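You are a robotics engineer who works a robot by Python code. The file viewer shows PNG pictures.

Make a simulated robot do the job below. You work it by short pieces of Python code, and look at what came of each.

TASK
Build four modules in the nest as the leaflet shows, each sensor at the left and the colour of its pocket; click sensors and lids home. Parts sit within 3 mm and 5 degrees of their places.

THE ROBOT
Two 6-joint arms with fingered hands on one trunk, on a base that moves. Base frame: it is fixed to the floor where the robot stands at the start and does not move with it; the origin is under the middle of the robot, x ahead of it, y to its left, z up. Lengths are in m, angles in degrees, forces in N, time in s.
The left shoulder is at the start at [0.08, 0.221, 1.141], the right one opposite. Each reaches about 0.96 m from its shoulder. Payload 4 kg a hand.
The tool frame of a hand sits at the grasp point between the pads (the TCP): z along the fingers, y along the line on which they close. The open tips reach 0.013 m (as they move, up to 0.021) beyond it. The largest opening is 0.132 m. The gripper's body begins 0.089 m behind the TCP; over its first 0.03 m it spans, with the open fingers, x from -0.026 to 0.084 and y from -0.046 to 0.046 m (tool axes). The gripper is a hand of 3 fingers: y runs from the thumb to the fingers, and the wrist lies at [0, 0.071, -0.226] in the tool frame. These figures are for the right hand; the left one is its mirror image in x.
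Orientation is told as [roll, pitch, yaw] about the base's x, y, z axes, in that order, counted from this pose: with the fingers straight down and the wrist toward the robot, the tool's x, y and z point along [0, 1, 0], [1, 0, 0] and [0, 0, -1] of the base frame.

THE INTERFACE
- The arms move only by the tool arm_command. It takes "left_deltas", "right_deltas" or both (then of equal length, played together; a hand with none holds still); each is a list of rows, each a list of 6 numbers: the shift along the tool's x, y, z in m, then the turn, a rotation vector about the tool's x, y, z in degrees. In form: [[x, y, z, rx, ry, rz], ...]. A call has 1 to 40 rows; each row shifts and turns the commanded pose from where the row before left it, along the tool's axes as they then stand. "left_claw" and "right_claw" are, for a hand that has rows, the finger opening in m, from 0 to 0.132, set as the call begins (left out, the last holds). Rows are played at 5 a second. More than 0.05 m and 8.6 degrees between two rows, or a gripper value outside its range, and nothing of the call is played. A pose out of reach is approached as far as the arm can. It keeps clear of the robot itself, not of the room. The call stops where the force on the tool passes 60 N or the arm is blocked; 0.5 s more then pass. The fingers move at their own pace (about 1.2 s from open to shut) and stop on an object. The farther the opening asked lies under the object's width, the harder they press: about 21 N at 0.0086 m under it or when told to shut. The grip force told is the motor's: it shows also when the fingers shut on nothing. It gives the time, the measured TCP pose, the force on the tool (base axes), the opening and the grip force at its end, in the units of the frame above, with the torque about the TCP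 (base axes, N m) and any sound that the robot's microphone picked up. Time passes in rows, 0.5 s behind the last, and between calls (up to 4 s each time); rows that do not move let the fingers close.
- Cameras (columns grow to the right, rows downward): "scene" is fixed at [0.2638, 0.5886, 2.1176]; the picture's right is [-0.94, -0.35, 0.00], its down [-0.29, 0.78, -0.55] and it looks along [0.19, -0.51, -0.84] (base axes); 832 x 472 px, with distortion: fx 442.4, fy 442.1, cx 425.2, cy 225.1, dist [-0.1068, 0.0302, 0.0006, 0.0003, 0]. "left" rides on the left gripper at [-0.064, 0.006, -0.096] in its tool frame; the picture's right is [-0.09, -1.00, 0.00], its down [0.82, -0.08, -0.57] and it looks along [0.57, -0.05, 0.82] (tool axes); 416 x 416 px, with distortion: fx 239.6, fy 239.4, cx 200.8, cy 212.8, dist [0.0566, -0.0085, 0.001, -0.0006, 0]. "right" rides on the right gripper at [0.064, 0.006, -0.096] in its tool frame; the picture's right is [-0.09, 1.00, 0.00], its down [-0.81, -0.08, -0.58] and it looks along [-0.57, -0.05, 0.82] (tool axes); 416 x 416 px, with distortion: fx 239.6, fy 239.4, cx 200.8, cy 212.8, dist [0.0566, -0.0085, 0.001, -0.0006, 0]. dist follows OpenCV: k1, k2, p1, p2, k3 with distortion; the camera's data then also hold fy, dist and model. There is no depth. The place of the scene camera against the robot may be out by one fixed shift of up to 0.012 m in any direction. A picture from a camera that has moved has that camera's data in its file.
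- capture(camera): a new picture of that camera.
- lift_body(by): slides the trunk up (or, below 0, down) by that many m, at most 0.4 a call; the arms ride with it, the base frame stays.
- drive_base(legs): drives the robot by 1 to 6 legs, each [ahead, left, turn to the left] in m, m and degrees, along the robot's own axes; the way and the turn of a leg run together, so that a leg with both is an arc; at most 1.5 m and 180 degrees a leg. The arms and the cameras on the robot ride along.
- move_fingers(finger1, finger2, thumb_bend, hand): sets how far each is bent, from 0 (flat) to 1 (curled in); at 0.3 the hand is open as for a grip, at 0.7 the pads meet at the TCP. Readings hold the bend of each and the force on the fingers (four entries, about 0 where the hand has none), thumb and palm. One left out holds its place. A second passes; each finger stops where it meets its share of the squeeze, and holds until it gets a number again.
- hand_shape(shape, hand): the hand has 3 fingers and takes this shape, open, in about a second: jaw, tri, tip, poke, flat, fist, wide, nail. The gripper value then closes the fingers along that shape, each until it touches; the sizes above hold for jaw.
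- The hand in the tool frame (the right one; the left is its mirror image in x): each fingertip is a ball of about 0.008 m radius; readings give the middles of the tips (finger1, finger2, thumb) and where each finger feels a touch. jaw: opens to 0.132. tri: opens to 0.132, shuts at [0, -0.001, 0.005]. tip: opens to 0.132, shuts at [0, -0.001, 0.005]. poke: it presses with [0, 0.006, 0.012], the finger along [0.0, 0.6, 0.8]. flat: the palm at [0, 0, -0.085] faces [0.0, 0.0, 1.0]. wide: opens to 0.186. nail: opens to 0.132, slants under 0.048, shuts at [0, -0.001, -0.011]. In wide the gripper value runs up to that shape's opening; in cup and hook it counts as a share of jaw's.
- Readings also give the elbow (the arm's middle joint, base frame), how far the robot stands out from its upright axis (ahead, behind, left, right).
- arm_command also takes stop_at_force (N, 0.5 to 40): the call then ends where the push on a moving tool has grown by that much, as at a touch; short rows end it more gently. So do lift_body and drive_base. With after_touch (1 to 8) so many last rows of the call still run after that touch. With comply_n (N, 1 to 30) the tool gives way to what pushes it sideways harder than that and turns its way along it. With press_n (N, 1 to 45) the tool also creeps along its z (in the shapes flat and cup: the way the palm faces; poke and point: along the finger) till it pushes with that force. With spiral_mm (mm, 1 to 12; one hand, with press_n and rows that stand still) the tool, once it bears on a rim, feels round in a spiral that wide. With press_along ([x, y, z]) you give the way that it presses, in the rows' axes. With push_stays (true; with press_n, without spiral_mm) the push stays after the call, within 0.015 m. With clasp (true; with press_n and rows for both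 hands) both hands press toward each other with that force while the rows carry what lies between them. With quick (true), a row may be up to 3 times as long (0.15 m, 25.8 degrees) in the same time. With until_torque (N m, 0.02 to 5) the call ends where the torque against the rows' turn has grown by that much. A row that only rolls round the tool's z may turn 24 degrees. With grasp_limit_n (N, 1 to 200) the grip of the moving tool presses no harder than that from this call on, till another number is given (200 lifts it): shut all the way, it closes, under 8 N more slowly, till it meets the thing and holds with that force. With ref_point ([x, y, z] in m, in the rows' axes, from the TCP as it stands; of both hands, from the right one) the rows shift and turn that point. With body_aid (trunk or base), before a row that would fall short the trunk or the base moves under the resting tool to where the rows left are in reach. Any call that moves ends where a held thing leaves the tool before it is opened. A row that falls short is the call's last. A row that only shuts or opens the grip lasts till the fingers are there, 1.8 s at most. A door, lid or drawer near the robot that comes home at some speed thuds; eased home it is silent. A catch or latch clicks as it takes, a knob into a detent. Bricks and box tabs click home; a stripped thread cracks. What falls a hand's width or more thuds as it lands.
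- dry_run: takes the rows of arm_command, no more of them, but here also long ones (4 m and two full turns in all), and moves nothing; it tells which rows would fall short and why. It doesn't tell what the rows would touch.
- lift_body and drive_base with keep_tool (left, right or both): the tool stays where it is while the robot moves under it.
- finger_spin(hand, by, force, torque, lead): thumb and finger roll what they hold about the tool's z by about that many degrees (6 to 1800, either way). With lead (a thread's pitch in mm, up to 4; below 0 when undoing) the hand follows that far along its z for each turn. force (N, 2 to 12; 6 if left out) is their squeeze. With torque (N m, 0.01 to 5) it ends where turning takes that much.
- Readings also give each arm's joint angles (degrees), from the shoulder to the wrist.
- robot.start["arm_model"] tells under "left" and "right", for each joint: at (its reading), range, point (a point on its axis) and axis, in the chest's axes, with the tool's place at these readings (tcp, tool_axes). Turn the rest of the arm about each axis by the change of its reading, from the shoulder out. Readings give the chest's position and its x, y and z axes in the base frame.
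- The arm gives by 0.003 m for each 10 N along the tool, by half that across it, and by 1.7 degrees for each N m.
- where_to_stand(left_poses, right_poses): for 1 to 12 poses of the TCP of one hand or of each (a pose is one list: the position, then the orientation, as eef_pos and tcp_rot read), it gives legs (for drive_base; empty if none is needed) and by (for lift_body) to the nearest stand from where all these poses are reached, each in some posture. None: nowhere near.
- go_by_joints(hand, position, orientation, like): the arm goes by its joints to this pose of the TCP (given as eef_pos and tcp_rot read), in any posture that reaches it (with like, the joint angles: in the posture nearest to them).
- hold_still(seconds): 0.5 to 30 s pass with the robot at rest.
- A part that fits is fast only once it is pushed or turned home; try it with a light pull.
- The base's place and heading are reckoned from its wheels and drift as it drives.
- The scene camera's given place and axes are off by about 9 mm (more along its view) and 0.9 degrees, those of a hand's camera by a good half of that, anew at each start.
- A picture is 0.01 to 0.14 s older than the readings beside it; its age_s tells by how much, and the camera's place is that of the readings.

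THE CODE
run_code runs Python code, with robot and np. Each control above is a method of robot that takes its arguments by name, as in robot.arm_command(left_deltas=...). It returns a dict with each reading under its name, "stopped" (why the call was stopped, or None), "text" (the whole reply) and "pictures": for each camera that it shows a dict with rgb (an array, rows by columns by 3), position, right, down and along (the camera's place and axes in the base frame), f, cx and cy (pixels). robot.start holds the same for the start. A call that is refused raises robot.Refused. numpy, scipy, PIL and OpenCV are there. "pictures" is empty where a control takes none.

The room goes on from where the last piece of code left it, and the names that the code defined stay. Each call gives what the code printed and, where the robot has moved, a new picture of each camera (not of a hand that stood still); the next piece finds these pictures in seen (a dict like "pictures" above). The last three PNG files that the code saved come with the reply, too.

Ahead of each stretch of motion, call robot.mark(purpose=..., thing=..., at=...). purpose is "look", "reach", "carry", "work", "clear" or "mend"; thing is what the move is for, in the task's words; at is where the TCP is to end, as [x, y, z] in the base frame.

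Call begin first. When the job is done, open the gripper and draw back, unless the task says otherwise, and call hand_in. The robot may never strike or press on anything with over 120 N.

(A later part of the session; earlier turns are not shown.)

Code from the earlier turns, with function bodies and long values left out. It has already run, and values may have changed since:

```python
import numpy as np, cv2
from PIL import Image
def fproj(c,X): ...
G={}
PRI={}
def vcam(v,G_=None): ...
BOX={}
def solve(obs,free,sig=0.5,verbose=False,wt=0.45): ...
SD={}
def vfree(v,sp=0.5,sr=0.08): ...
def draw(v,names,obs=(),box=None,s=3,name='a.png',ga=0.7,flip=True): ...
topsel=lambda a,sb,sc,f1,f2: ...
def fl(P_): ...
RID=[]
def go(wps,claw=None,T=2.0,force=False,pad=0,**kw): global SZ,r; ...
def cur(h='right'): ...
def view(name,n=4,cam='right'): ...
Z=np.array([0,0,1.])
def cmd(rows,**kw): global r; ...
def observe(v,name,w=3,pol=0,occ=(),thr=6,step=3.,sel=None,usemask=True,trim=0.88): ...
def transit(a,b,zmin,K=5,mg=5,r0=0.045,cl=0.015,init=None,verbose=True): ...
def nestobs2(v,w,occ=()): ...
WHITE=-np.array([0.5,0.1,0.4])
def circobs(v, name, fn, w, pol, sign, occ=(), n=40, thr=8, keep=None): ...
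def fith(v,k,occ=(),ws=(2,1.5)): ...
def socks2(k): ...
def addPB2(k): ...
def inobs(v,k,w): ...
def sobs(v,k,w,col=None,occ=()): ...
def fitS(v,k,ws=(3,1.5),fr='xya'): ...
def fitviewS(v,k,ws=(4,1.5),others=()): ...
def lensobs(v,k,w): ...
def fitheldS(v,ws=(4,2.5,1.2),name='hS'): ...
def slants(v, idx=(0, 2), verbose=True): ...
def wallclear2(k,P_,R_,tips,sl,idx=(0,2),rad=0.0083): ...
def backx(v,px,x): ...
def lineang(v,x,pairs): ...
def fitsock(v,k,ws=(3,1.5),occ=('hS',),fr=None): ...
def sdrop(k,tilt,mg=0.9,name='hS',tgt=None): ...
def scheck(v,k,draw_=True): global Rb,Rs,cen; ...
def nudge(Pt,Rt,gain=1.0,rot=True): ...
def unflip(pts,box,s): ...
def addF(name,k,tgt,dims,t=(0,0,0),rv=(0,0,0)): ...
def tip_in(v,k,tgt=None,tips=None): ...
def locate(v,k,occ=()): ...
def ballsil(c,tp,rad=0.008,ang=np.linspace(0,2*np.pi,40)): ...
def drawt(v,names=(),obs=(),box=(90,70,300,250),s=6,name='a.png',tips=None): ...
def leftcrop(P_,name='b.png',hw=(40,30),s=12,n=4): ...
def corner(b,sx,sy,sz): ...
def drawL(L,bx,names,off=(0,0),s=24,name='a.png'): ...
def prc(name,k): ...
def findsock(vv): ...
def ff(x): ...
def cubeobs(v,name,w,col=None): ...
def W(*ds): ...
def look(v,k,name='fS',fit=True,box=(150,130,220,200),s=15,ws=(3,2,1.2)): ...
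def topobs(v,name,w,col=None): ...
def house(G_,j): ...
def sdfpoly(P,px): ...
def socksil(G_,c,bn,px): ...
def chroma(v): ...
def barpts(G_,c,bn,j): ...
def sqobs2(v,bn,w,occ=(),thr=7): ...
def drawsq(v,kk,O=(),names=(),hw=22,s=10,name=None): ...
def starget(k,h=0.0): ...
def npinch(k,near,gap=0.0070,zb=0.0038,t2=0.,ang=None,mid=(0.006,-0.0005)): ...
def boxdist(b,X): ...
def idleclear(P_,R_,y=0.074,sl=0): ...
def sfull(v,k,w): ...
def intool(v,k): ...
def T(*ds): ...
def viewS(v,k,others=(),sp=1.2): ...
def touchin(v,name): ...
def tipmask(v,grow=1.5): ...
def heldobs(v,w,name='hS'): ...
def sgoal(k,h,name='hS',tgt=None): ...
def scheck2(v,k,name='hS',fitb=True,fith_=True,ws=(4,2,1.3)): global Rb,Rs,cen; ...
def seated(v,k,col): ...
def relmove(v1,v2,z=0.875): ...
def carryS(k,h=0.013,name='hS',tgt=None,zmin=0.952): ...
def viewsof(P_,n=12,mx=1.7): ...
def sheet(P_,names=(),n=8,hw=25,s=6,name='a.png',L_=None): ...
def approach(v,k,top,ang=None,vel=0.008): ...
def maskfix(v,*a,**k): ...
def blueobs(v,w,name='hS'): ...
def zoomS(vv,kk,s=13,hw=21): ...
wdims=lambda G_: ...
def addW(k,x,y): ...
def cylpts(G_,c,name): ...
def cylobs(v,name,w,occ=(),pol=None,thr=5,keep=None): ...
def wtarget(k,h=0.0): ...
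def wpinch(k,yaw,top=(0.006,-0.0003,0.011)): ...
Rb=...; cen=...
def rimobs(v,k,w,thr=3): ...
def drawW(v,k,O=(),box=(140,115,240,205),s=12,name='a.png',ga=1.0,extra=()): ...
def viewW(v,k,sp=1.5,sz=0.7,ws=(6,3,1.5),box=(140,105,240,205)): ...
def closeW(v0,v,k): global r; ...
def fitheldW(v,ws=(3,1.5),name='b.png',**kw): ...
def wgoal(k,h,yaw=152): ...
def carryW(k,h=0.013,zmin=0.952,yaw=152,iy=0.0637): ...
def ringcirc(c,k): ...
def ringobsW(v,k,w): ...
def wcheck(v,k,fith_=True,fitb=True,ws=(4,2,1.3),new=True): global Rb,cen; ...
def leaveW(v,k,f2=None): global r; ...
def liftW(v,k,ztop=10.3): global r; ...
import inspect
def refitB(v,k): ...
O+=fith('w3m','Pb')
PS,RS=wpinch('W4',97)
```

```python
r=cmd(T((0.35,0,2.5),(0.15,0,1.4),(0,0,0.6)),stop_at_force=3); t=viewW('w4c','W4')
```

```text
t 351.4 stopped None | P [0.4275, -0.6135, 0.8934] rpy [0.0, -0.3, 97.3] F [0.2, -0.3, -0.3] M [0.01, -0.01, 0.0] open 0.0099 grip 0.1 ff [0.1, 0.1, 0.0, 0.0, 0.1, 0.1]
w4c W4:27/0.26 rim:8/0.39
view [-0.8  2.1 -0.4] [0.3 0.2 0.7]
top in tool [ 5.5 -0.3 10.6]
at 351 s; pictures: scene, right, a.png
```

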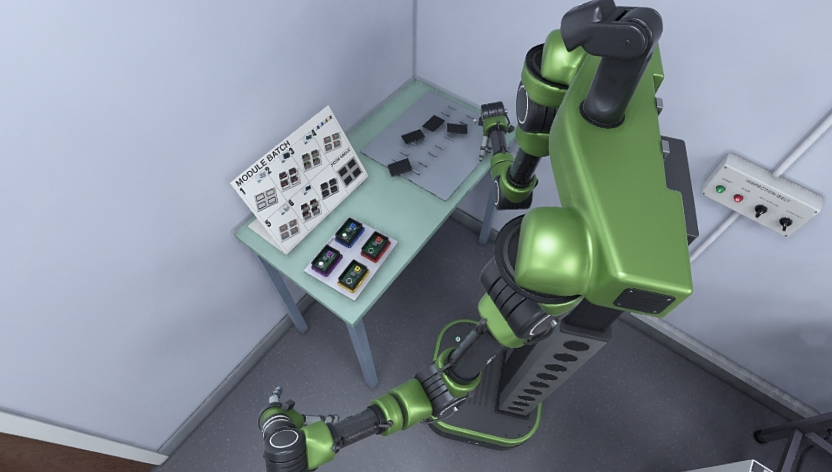

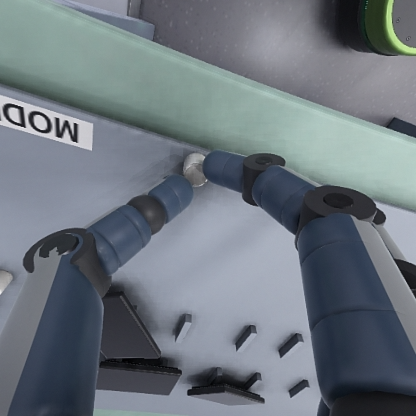

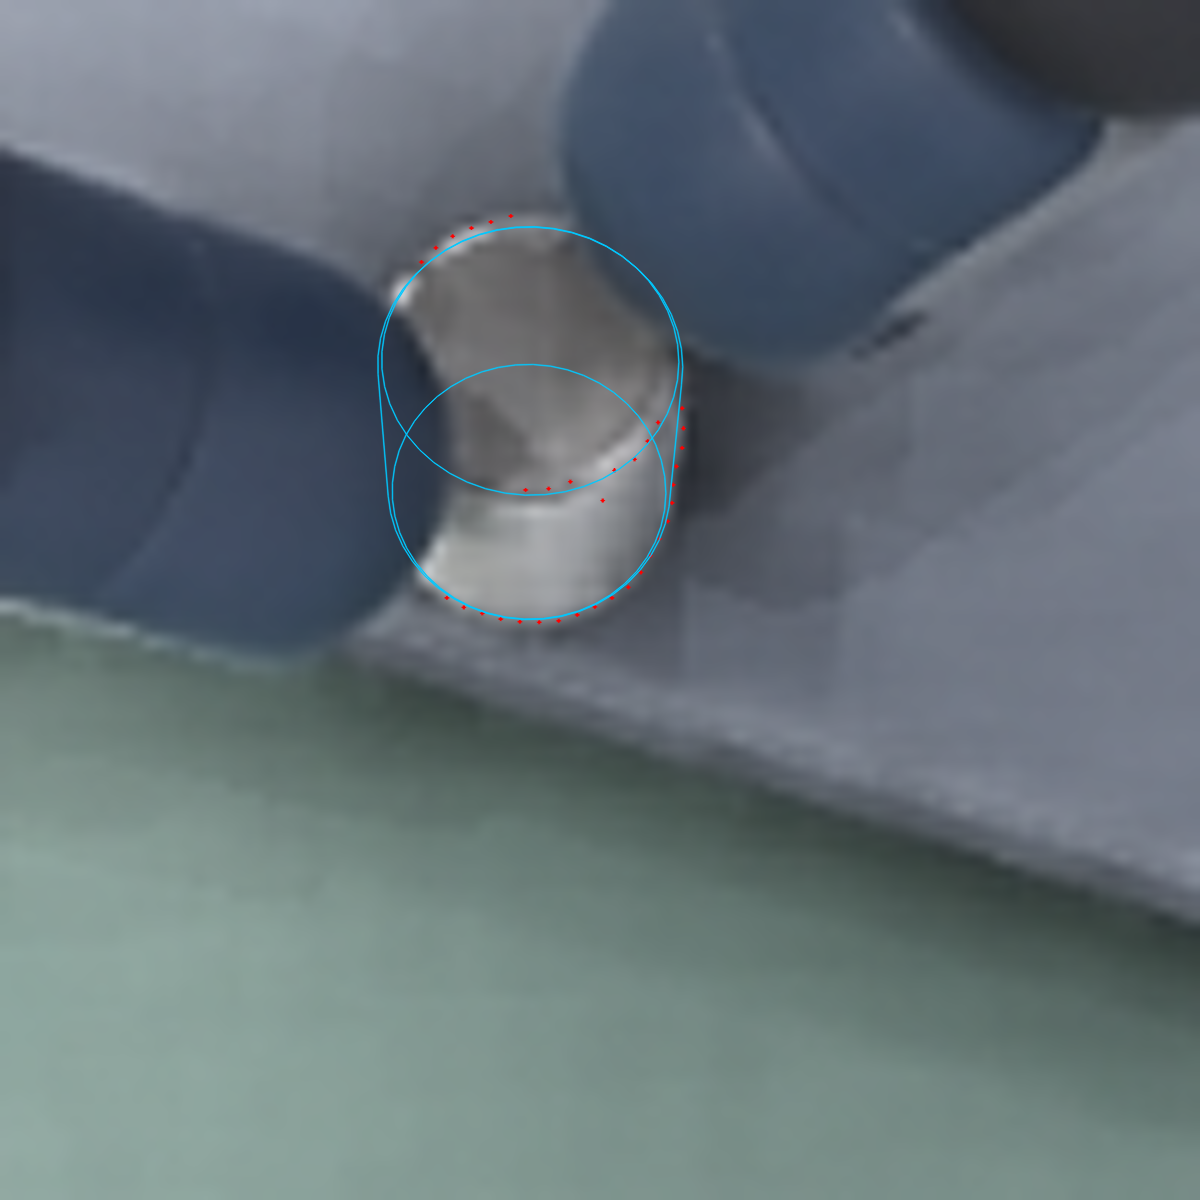

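```python
closeW('w4c','w4d','W4')
```

```text
t 352.4 stopped None | P [0.4275, -0.6135, 0.8935] rpy [0.0, -0.3, 97.3] F [0.1, -0.1, 1.5] M [0.01, 0.01, -0.01] open 0.0035 grip 4.0 ff [3.7, 0.0, 0.0, 0.0, 4.1, 0.0]
[0.7, 0.36, 0.73] [[0.0121, 0.009, 0.0044], [-0.0115, 0.0637, 0.0047], [-0.0005, -0.0063, 0.001]] [[0.0065, 0.0072, 0.013], None, [0.0046, -0.0046, 0.012]]
w4d hW:17/0.03
inhand [ 0.1 -0.5 -0.  -0.4  0.1  0. ] top [ 5.6  0.  10.6] bottom [ 5.6  0.1 23.8]
at 352 s; pictures: scene, right, b.png
```

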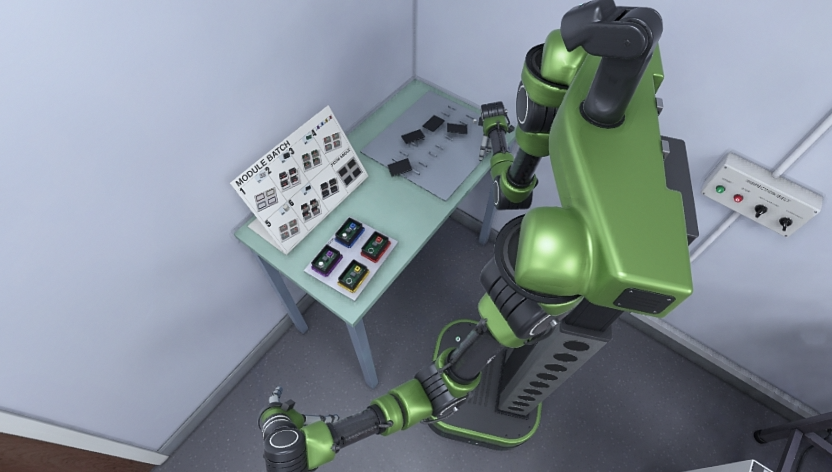

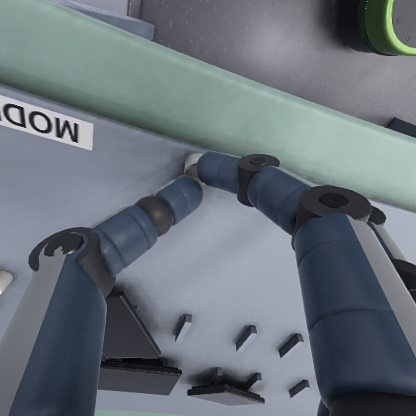

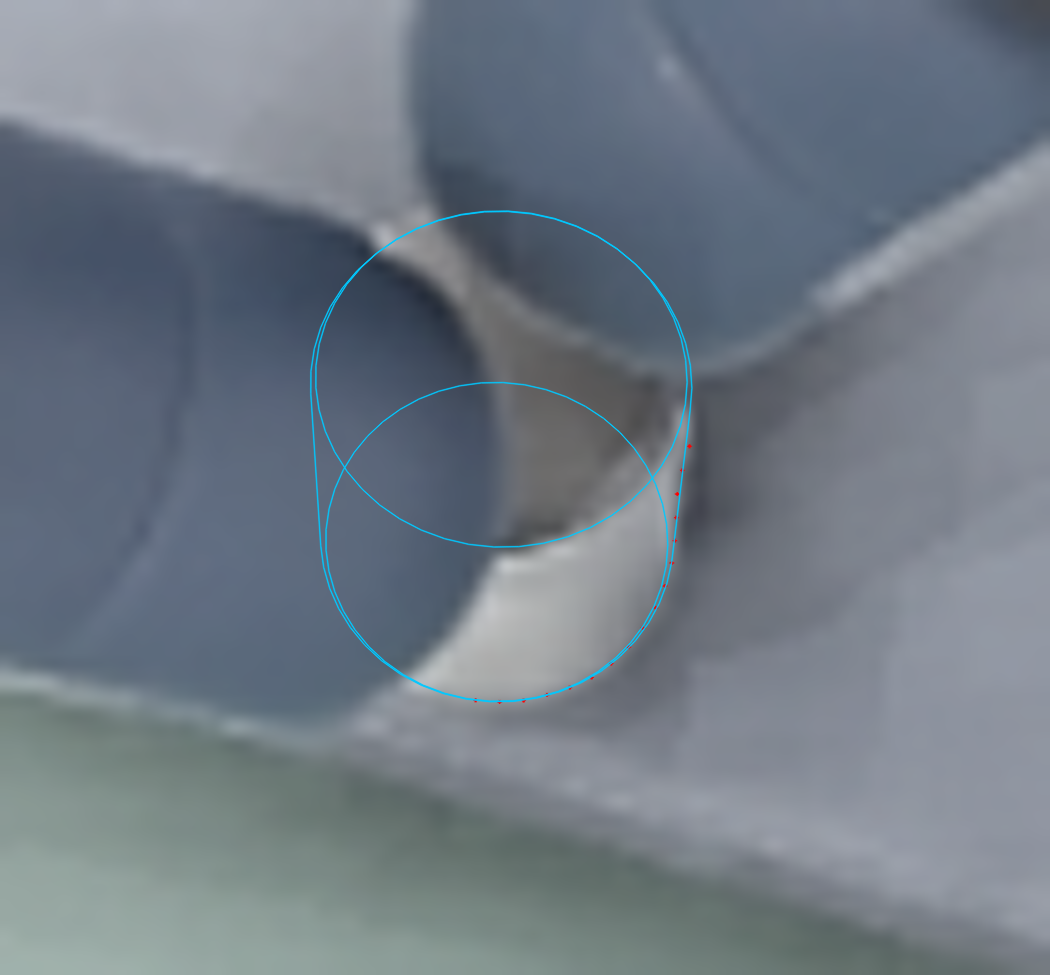

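```python
if liftW('w4e','Py'):
    carryW('Py',h=0.012); bot=wcheck('w4f','Py')
```

```text
t 354.0 stopped None | P [0.4277, -0.6132, 0.9045] rpy [0.0, -0.3, 97.3] F [0.5, 0.5, 0.0] M [0.02, 0.0, 0.0] open 0.0038 grip 4.1 ff [3.9, 0.0, 0.0, 0.0, 3.7, 0.0]
[0.69, 0.36, 0.74] [[0.0063, 0.0082, 0.0131], None, [0.0038, -0.0039, 0.0121]]
w4e hW:18/0.13
inhand [-0.3 -1.1  0.3  0.9 -0.1  0. ] top [ 5.2  0.8 10.3] bottom [ 5.2  0.6 23.5]
[0.6663 0.0974 0.9241] [-1.00e-01 -9.00e-01  1.52e+02] {'Pp': 124.5, 'Pb': 184.5, 'Py': 24.1, 'Pr': 134.6}
rows 26 margins [34  5 25 27 44 12 79] max step 7.2 room 0.135 q_end [ -33   14    0   83  -36  -82 -111]
t 360.2 stopped None | P [0.667, 0.098, 0.9218] rpy [0.2, -0.9, 152.0] F [-0.1, 0.1, 0.3] M [0.02, -0.03, -0.01] open 0.0035 grip 3.1 ff [3.7, 0.1, 0.0, 0.1, 3.6, 0.0]
   err mm/deg [ 0.7  0.6 -2.3] [-0.3   0.13  0.  ]
[0.69, 0.36, 0.75] [[0.007, 0.008, 0.0129], None, [0.0039, -0.0036, 0.0122]]
w4f hW:13/0.06
w4f nest:14/0.15 Pp0:20/0.06 Py0:17/0.39 ro:20/0.61 ri:11/0.60 SPy:43/0.48 lens:22/0.58
inhand bottom [ 4.8  0.6 23.5] board [ 2.18 -1.75 -0.35] view [-1.3 -0.7 -0.2]
bottom in ring frame [-1.12 -0.5   9.4 ] axis [0.3 1.1] F [-0.1 -0.1  0.3]
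at 360 s; pictures: scene, right, b.png, a.png
```

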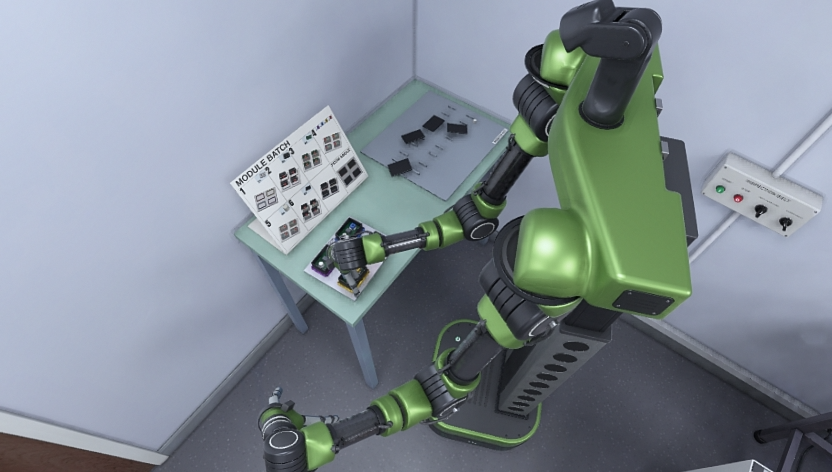

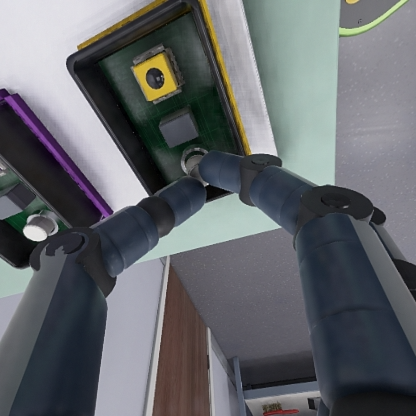

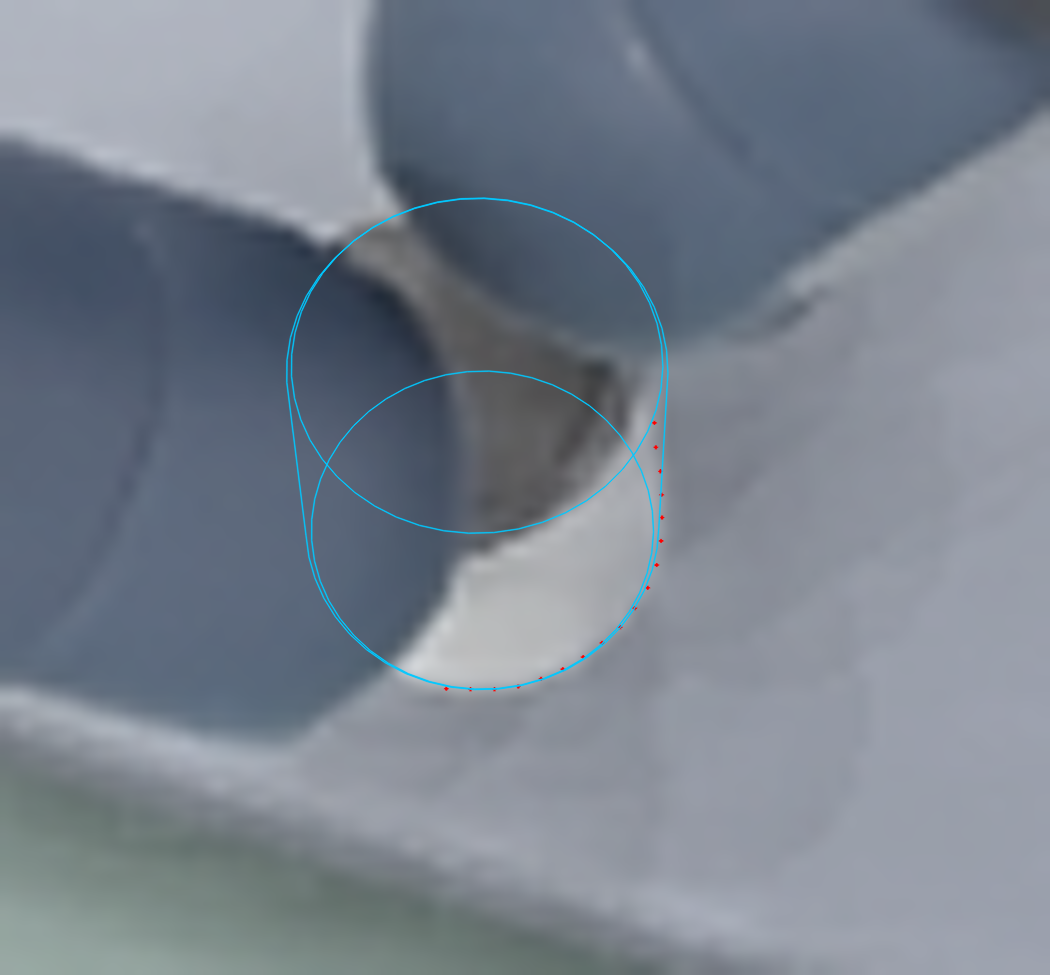

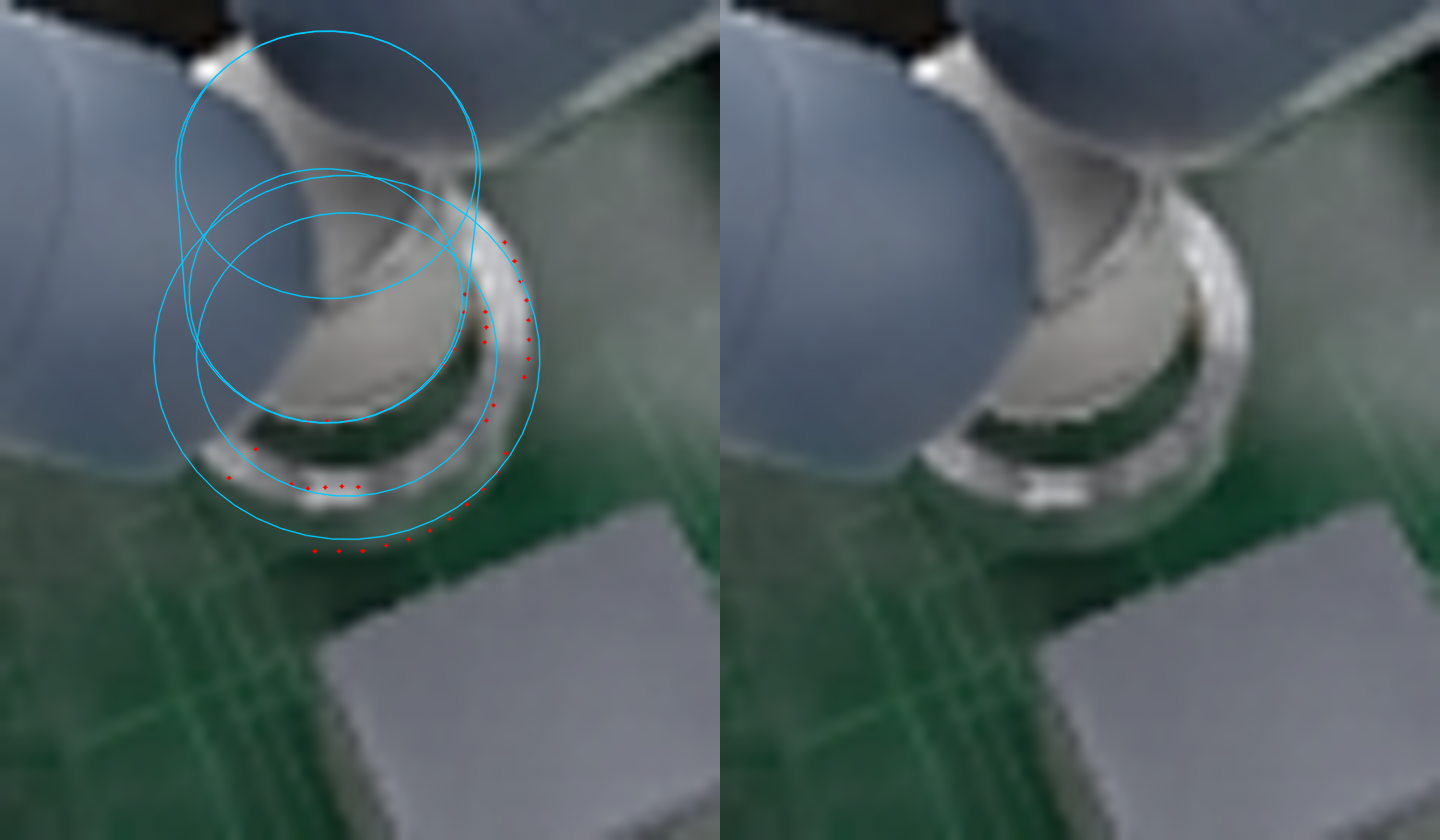

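```python
def ringfit(v,k,du=0,dv=0,ws=(3,2,1.3),sp=2.0):
    global cen,Rb
    ks=vfree(v); bn='B'+k; G[bn+'u']+=du; G[bn+'v']+=dv
    for n in 'uv': PRI[bn+n]=(PRI[bn+n][0],sp)
    for w in ws:
        inobs(v,k,w); O2=nestobs2(v,min(w,2)); Or=ringobsW(v,k,w); Os=topobs(v,'S'+k,w,{'Pp':'Sp','Pb':'Sb','Py':'Sy','Pr':'Sr'}[k])
        solve(O2+Or+Os,ks+[bn+n for n in 'uva'],verbose=w<2)
    cen,Rb=wtarget(k); c=vcam(v); b=BOX['hW'](G,c); bot=Rb.T@(b[0]-b[1][:,2]*b[2][2]-cen)*1e3+[0,0,G['wh']*500]
    print('board',np.round([G[bn+n] for n in 'uva'],2),np.round([SD[bn+n] for n in 'uva'],2),'view',np.round([G[q_] for q_ in ks[3:]],1)); print('bottom in ring frame',np.round(bot,2))
    bxx=(165,120,225,190); Image.fromarray(np.hstack([drawW(v,'hW',Or,box=bxx,s=12,name=None,ga=0.7,extra=ringcirc(c,k)),draw(v,[],box=bxx,s=12,name=None)])).save('a.png')
    draw(v,['H'+k,bn,'S'+k,'nest'],O2+Or+Os,box=(100,150,416,416),s=4,name='b.png')
    return bot
bot=ringfit('w4f','Py',-1.4,0.9)
```

```text
w4f nest:14/0.19 Pp0:20/0.05 Py0:17/0.27 ro:24/0.11 ri:18/0.16 SPy:22/0.38 lens:9/0.74
board [-0.96 -1.72 -0.52] [0.62 0.3  0.6 ] view [-1.   1.1 -0.2]
bottom in ring frame [ 0.24 -0.64  9.38]
at 360 s; pictures: a.png, b.png
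```

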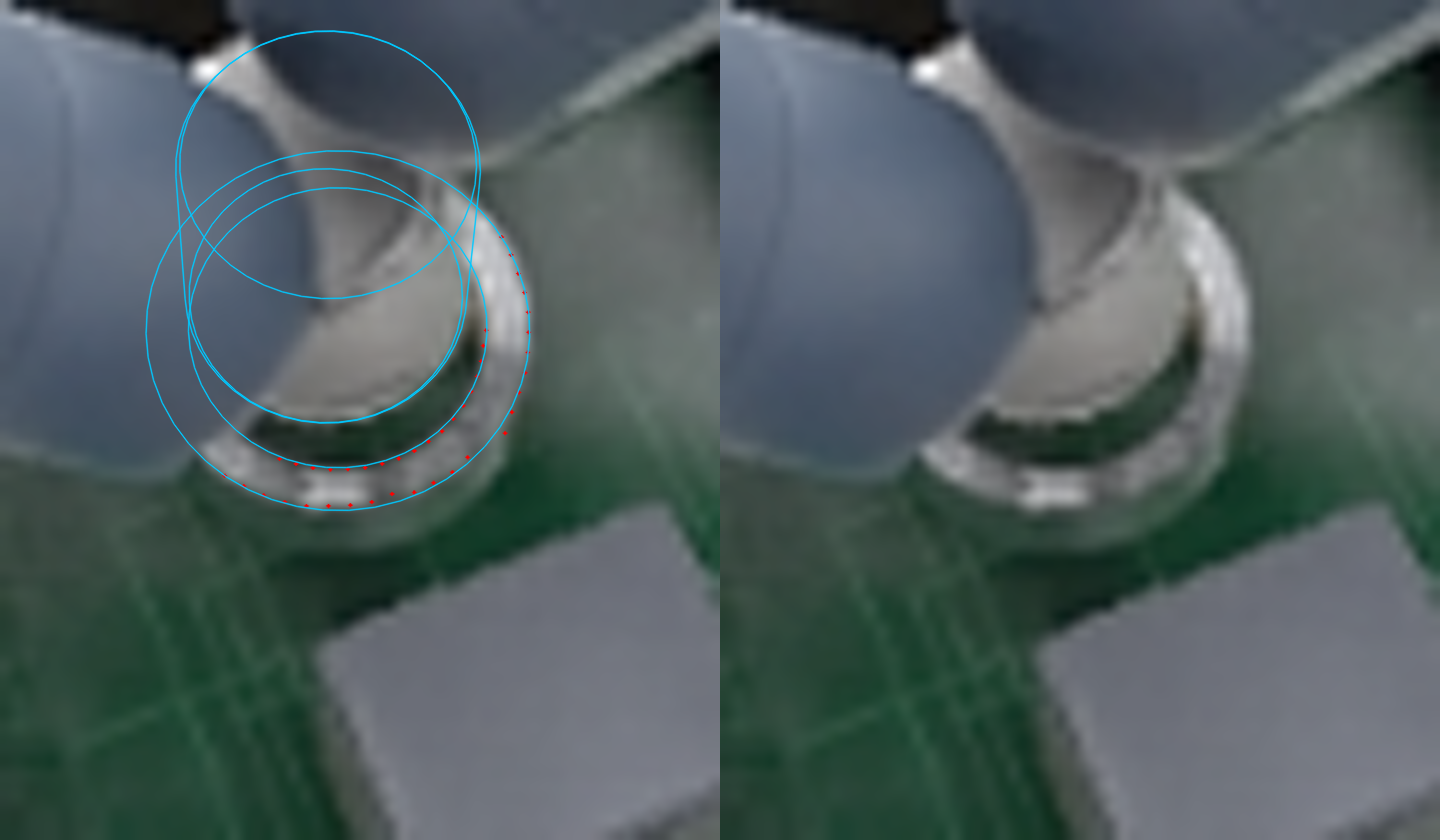

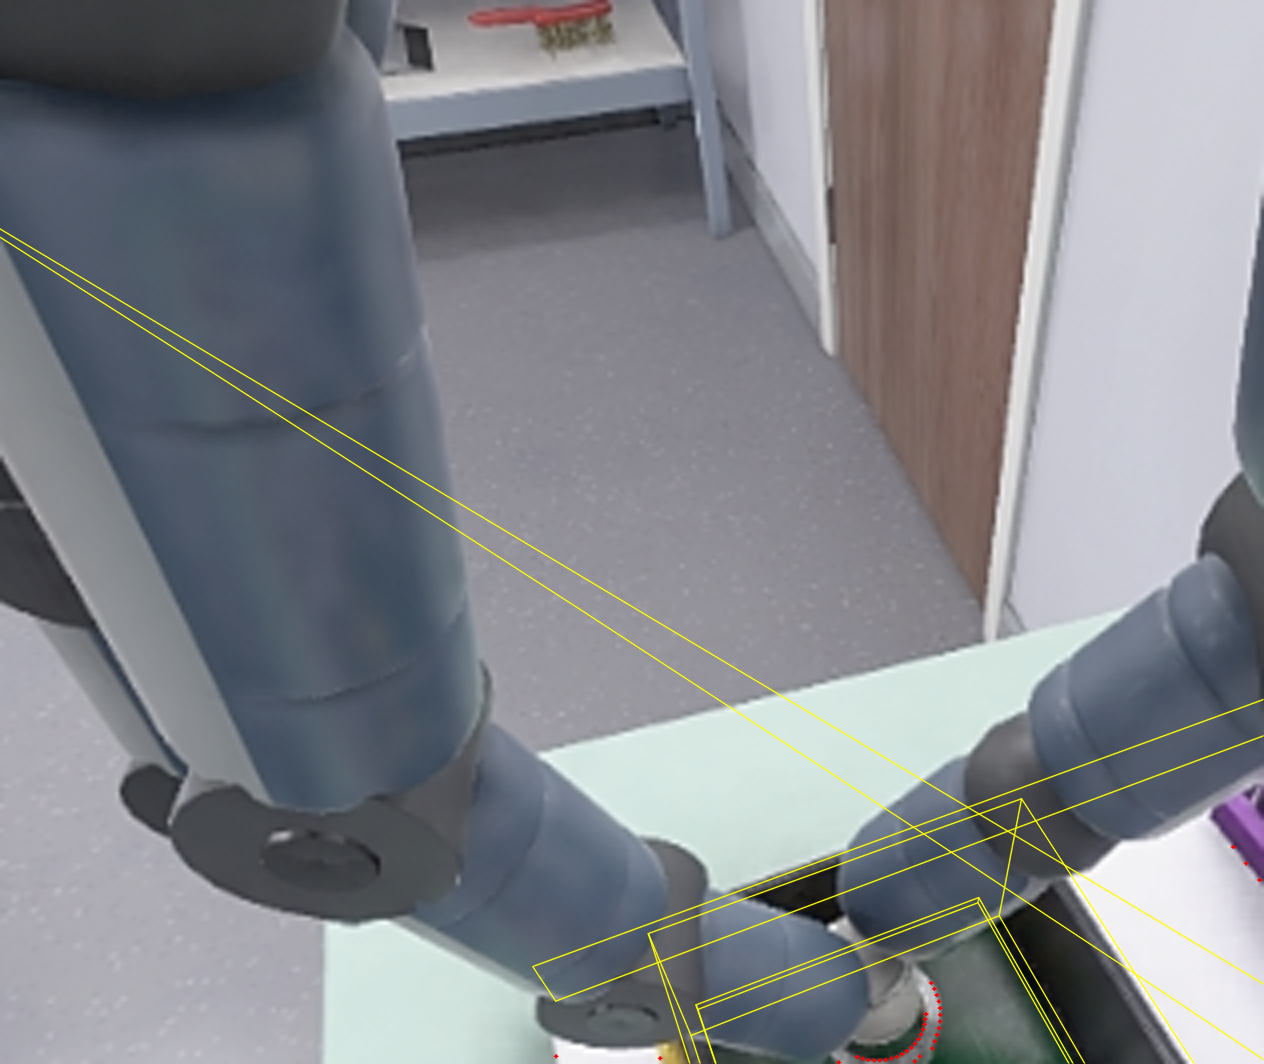

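```python
print(RID)
old=[G['HPy'+n] for n in 'uva']
draw('w4f',['HPy','BPy','SPy'],[],box=(50,0,290,215),s=5,name='b.png')
```

```text
['Pp0', 'Pp1', 'Pp2', 'Pp3', 'Pb0', 'Pb1', 'Pb2', 'Pb3', 'Py0', 'Py1', 'Py2', 'Py3', 'Pr0', 'Pr1', 'Pr2', 'Pr3']
at 360 s; pictures: b.png
```

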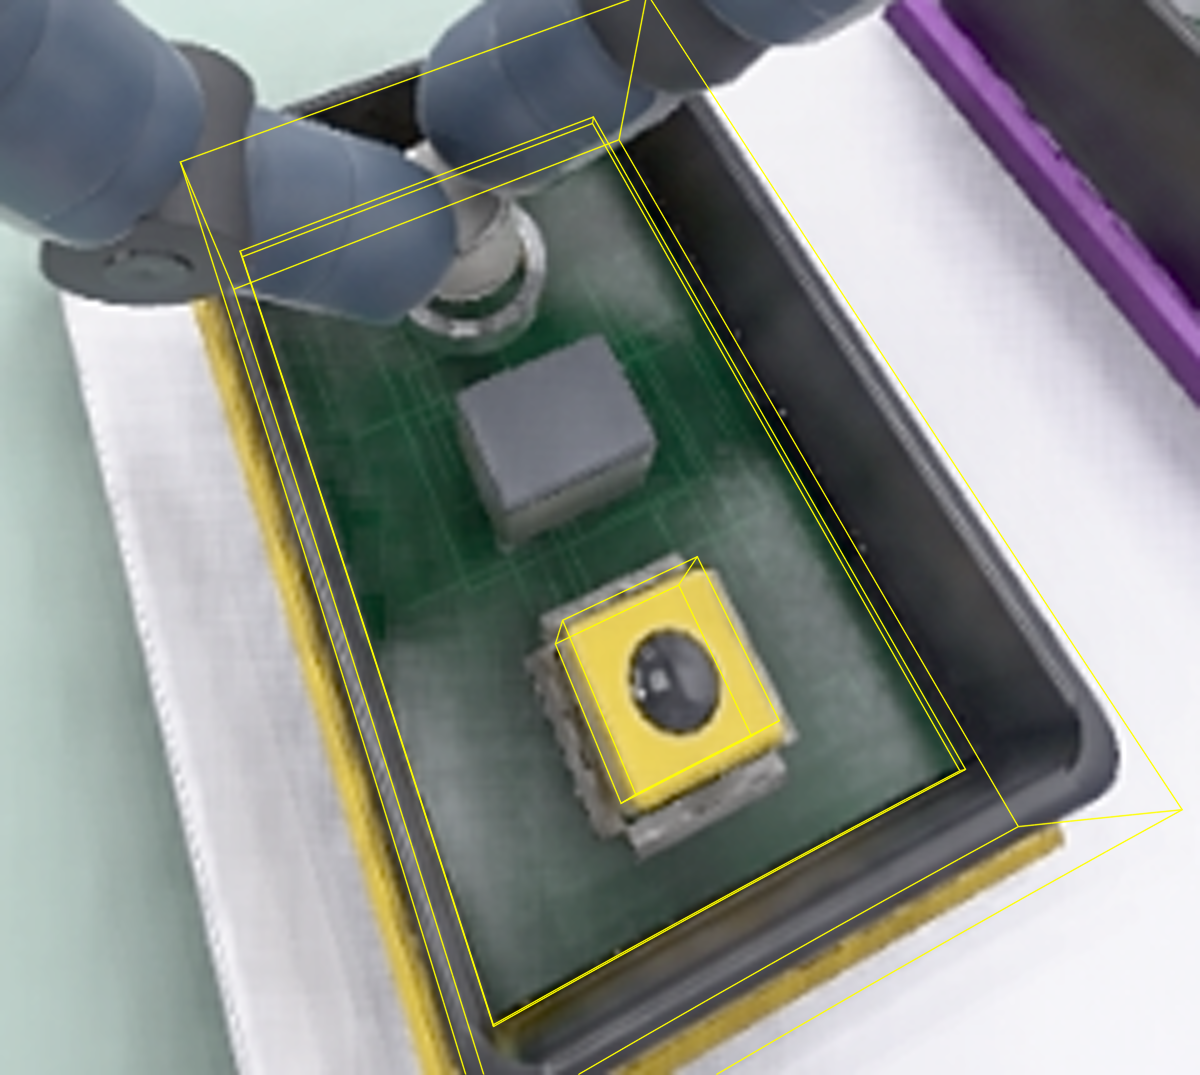

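```python
def hobs(v,k,w,occ=()):
    return [observe(v,'H'+k,w,1,occ,sel=lambda a,sb,sc,f1,f2:(f1!=f2) and (a==2 or topsel(a,sb,sc,f1,f2)),trim=.8)]
def fullfit(v,k,ws=(3,2,1.3),held=True):
    global cen,Rb
    ks=vfree(v); bn='B'+k
    for i in (3,4,5): PRI[ks[i]]=(0,2.0 if i<5 else 1.0)
    for w in ws:
        inobs(v,k,w); O2=nestobs2(v,w)+hobs(v,k,w); Or=ringobsW(v,k,w); Os=topobs(v,'S'+k,w,{'Pp':'Sp','Pb':'Sb','Py':'Sy','Pr':'Sr'}[k])
        solve(O2+Or+Os,ks+[bn+n for n in 'uva']+['H'+k+n for n in 'uva'],verbose=w<2)
    cen,Rb=wtarget(k); c=vcam(v); b=BOX['hW'](G,c); bot=Rb.T@(b[0]-b[1][:,2]*b[2][2]-cen)*1e3+[0,0,G['wh']*500]
    print('board',np.round([G[bn+n] for n in 'uva'],2),np.round([SD[bn+n] for n in 'uva'],2),'H',np.round([G['H'+k+n] for n in 'uva'],2),'view',np.round([G[q_] for q_ in ks],1)); print('bottom in ring frame',np.round(bot,2))
    bxx=(165,120,225,190); Image.fromarray(np.hstack([drawW(v,'hW',Or,box=bxx,s=12,name=None,ga=0.7,extra=ringcirc(c,k)),draw(v,[],box=bxx,s=12,name=None)])).save('a.png')
    draw(v,['H'+k,bn,'S'+k],O2+Or+Os,box=(0,0,290,230),s=4,name='b.png')
    return bot
print(PRI['HPyu'],PRI['HPyv'],PRI['HPya'],PRI['BPyu'],PRI['BPyv'],[ (k,round(G[k],2)) for k in G if k.startswith('SPy')])
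for n in 'uva': PRI['HPy'+n]=(G['HPy'+n],0.5)
ks=vfree('w4f'); dv=Rb@np.array([3.0,0,0]); G[ks[3]]+=dv[0]; G[ks[4]]+=dv[1]; G['BPyu']+=3.0
bot=fullfit('w4f','Py',ws=(4,3,2,1.3))
```

```text
(0.0, 0.6) (0.0, 0.6) (0.0, 0.7) (np.float64(1.8698289167028046), 2.0) (np.float64(-1.2846299133872587), 2.0) [('SPy_t0', -0.9), ('SPy_r0', 0.0), ('SPy_t1', 0.1), ('SPy_r1', 0.0), ('SPy_t2', 0.0), ('SPy_r2', 0.0)]
w4f nest:14/0.19 Pp0:20/0.41 Py0:19/0.29 HPy:110/0.23 ro:24/0.12 ri:18/0.18 SPy:26/0.34 lens:11/0.71
board [ 1.18 -1.85 -0.51] [0.48 0.3  0.6 ] H [ 0.44 -0.52 -0.56] view [ 0.  -0.  -0.  -1.5 -0.9 -0.6]
bottom in ring frame [ 0.13 -0.57  9.01]
at 360 s; pictures: a.png, b.png
```

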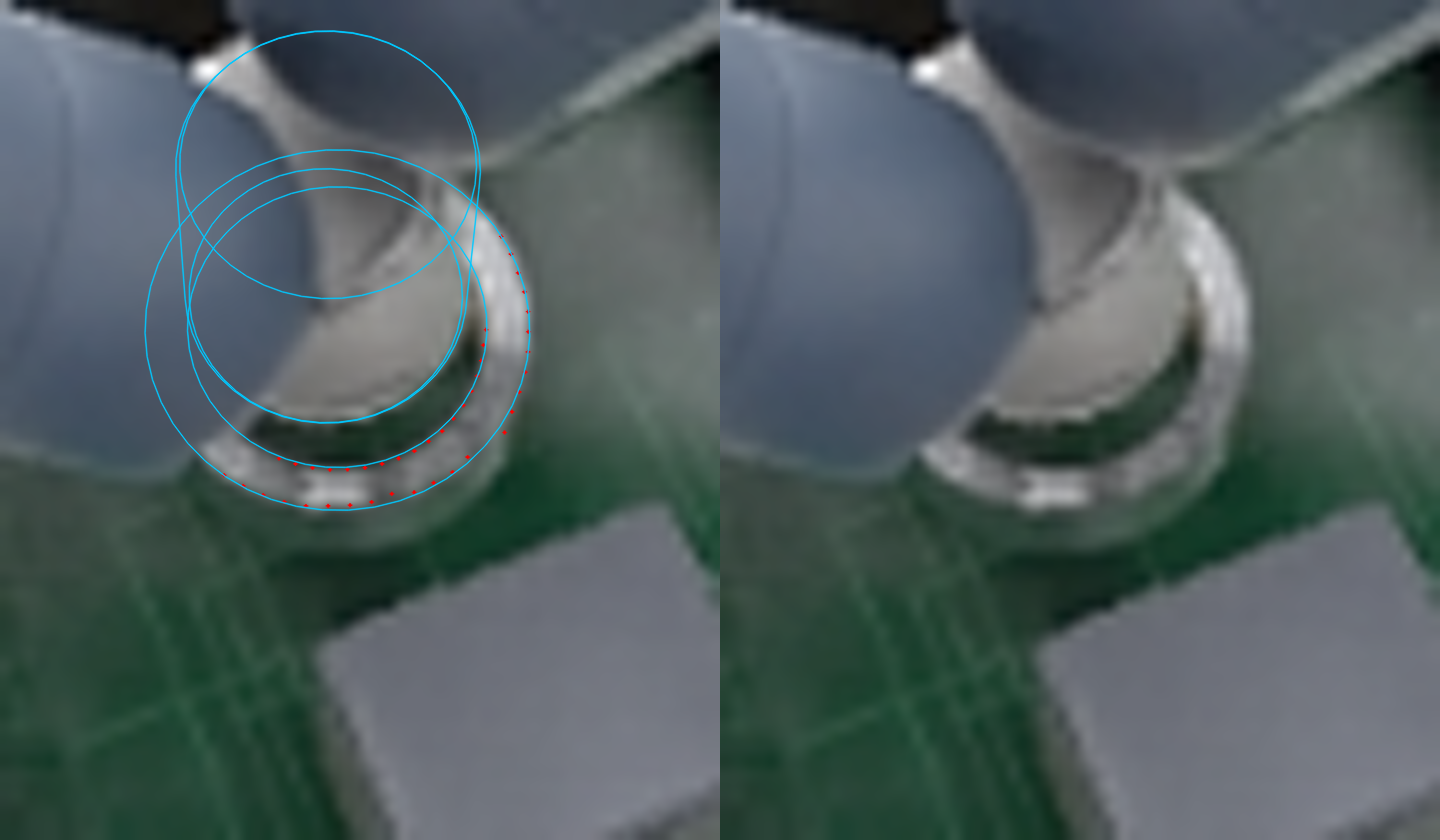

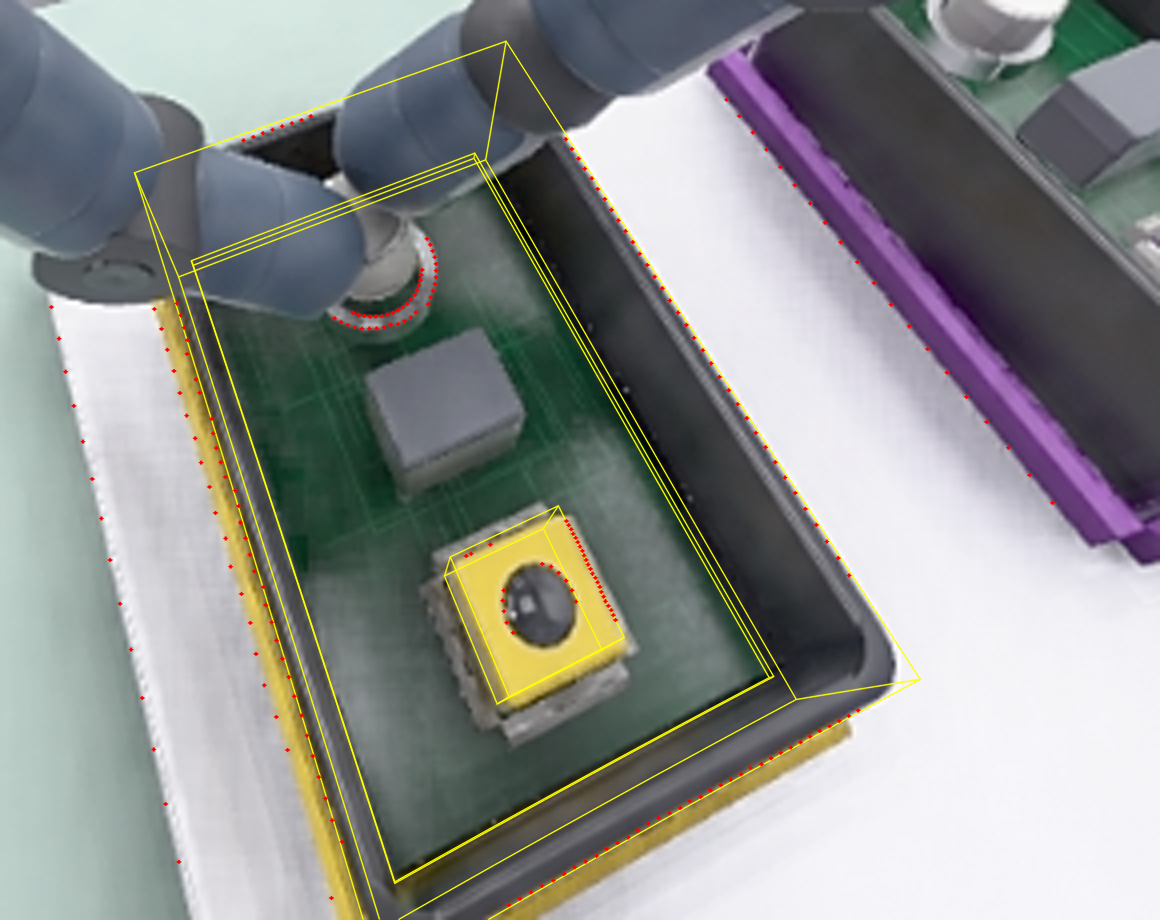

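```python
for n in 'uva': PRI['BPy'+n]=(G['BPy'+n],0.6)
G['SPy_t0']=0.3
r=cmd(W((0.15,0.3,-1.3),(0.05,0.05,-0.8)),stop_at_force=2.5)
view('w4g',n=6); maskfix('w4g',90); ks=vfree('w4g')
for i in (3,4,5): G[ks[i]]=G['w4f_d%d'%i]*0.6
bot=fullfit('w4g','Py')
```

```text
t 361.0 stopped None | P [0.665, 0.098, 0.9187] rpy [0.2, -0.9, 152.0] F [0.5, -1.1, 0.4] M [0.0, 0.02, -0.01] open 0.0035 grip 3.6 ff [3.6, 0.0, 0.1, 0.0, 3.6, 0.0]
w4g nest:15/0.21 Pp0:20/0.26 Py0:17/0.31 HPy:116/0.17 ro:21/0.15 SPy:37/0.35 lens:24/0.41
board [ 2.34 -1.77 -0.55] [0.2  0.3  0.56] H [ 0.39 -1.78 -0.48] view [ 0.  -0.  -0.  -0.7 -2.2 -0.2]
bottom in ring frame [ 1.19 -0.82  6.51]
at 361 s; pictures: scene, a.png, b.png
```

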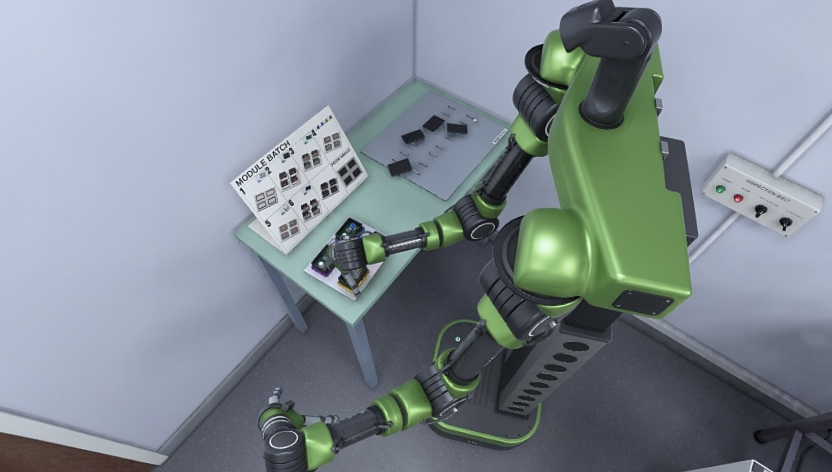

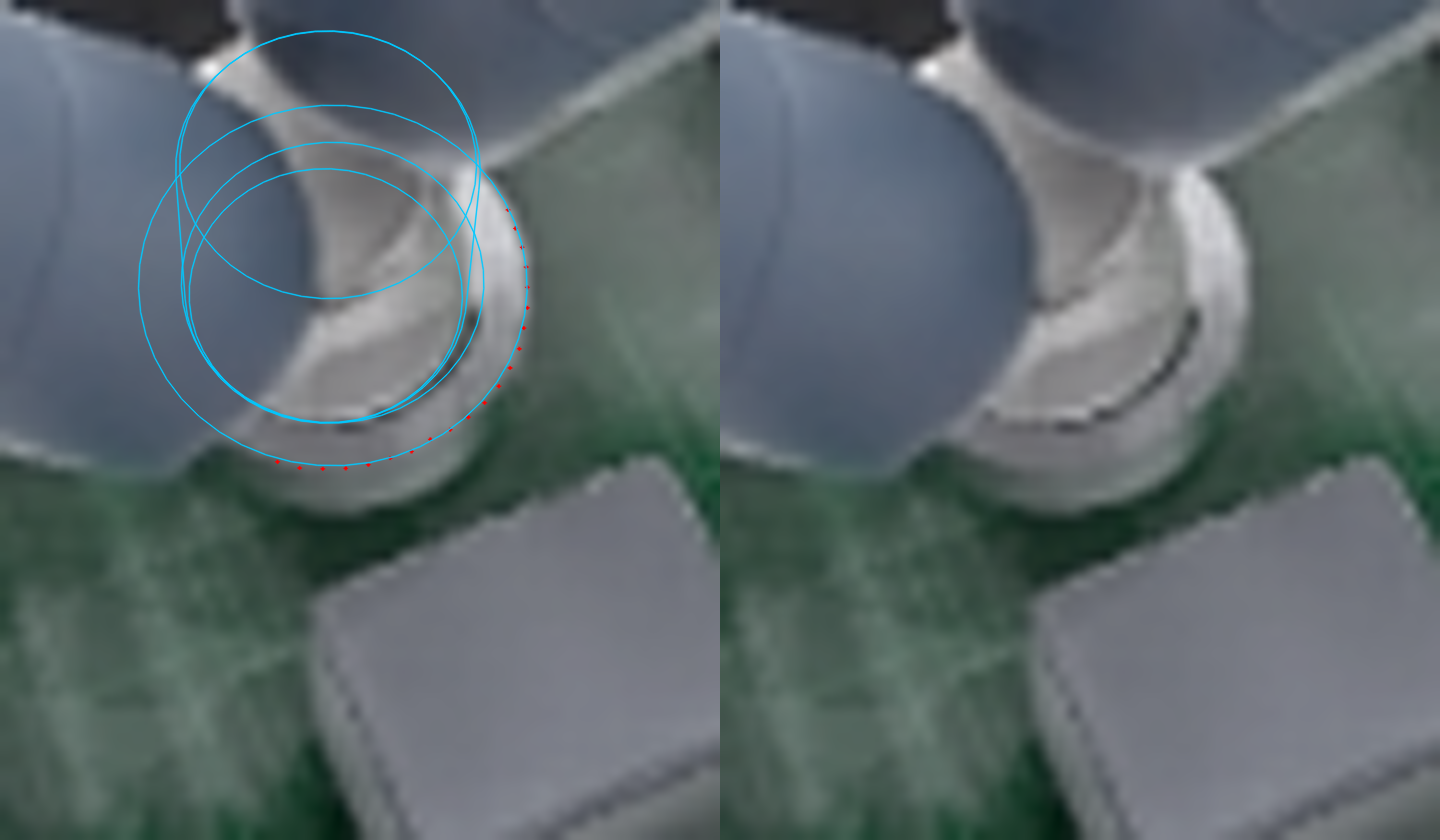

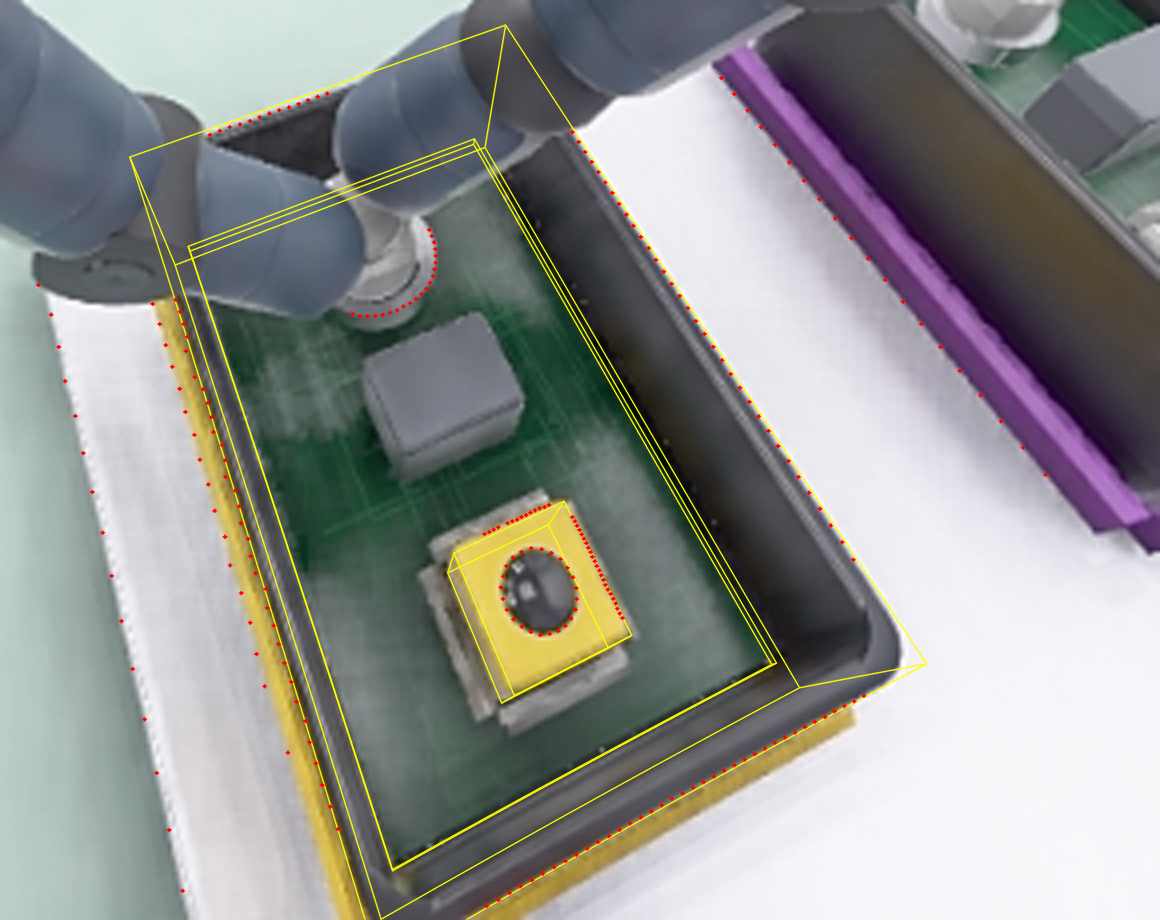

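```python
def wc2(v,k,prev):
    view(v,n=6); maskfix(v,90); ks=vfree(v)
    for i in (3,4,5): G[ks[i]]=G['%s_d%d'%(prev,i)]*0.7
    for i in (3,4,5): PRI[ks[i]]=(0,2.0 if i<5 else 1.0)
    global cen,Rb
    for w in (4,2.5,1.3):
        inobs(v,k,w); O2=nestobs2(v,w)+hobs(v,k,w); Os=topobs(v,'S'+k,w,{'Pp':'Sp','Pb':'Sb','Py':'Sy','Pr':'Sr'}[k]); Or=ringobsW(v,k,w) if w<3 else []
        solve(O2+Or+Os,ks,verbose=w<2)
    # last: ring alone decides the sideways place
    for i in (3,4,5): PRI[ks[i]]=(G[ks[i]],0.5 if i<5 else 0.05)
    Or=ringobsW(v,k,1.3); solve(Or,ks[3:],verbose=True)
    cen,Rb=wtarget(k); c=vcam(v); b=BOX['hW'](G,c); bot=Rb.T@(b[0]-b[1][:,2]*b[2][2]-cen)*1e3+[0,0,G['wh']*500]
    print('view',np.round([G[q_] for q_ in ks[3:]],1),'bottom in ring frame',np.round(bot,2),'F',np.round(Rb.T@r['right_force'],1))
    bxx=(165,120,225,190); Image.fromarray(np.hstack([drawW(v,'hW',Or,box=bxx,s=12,name=None,ga=0.7,extra=ringcirc(c,k)),draw(v,[],box=bxx,s=12,name=None)])).save('a.png'); return bot
r=cmd(W((-0.45,0.5,0),(-0.05,0.05,0)),stop_at_force=2.5)
bot=wc2('w4h','Py','w4g')
```

```text
t 361.9 stopped None | P [0.6667, 0.0981, 0.9192] rpy [0.2, -0.9, 152.0] F [-1.0, -0.2, -0.3] M [0.01, 0.0, 0.0] open 0.0035 grip 3.5 ff [3.6, 0.0, 0.0, 0.0, 3.6, 0.1]
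w4h nest:16/0.13 Pp0:20/0.30 Py0:14/0.30 HPy:113/0.21 ro:22/0.21 ri:6/0.29 SPy:59/0.21 lens:24/0.28
w4h ro:22/0.09 ri:6/0.02
view [-1.9 -2.  -0.2] bottom in ring frame [0.1  0.11 6.25] F [ 0.4 -0.9 -0.3]
at 362 s; pictures: scene, a.png
```

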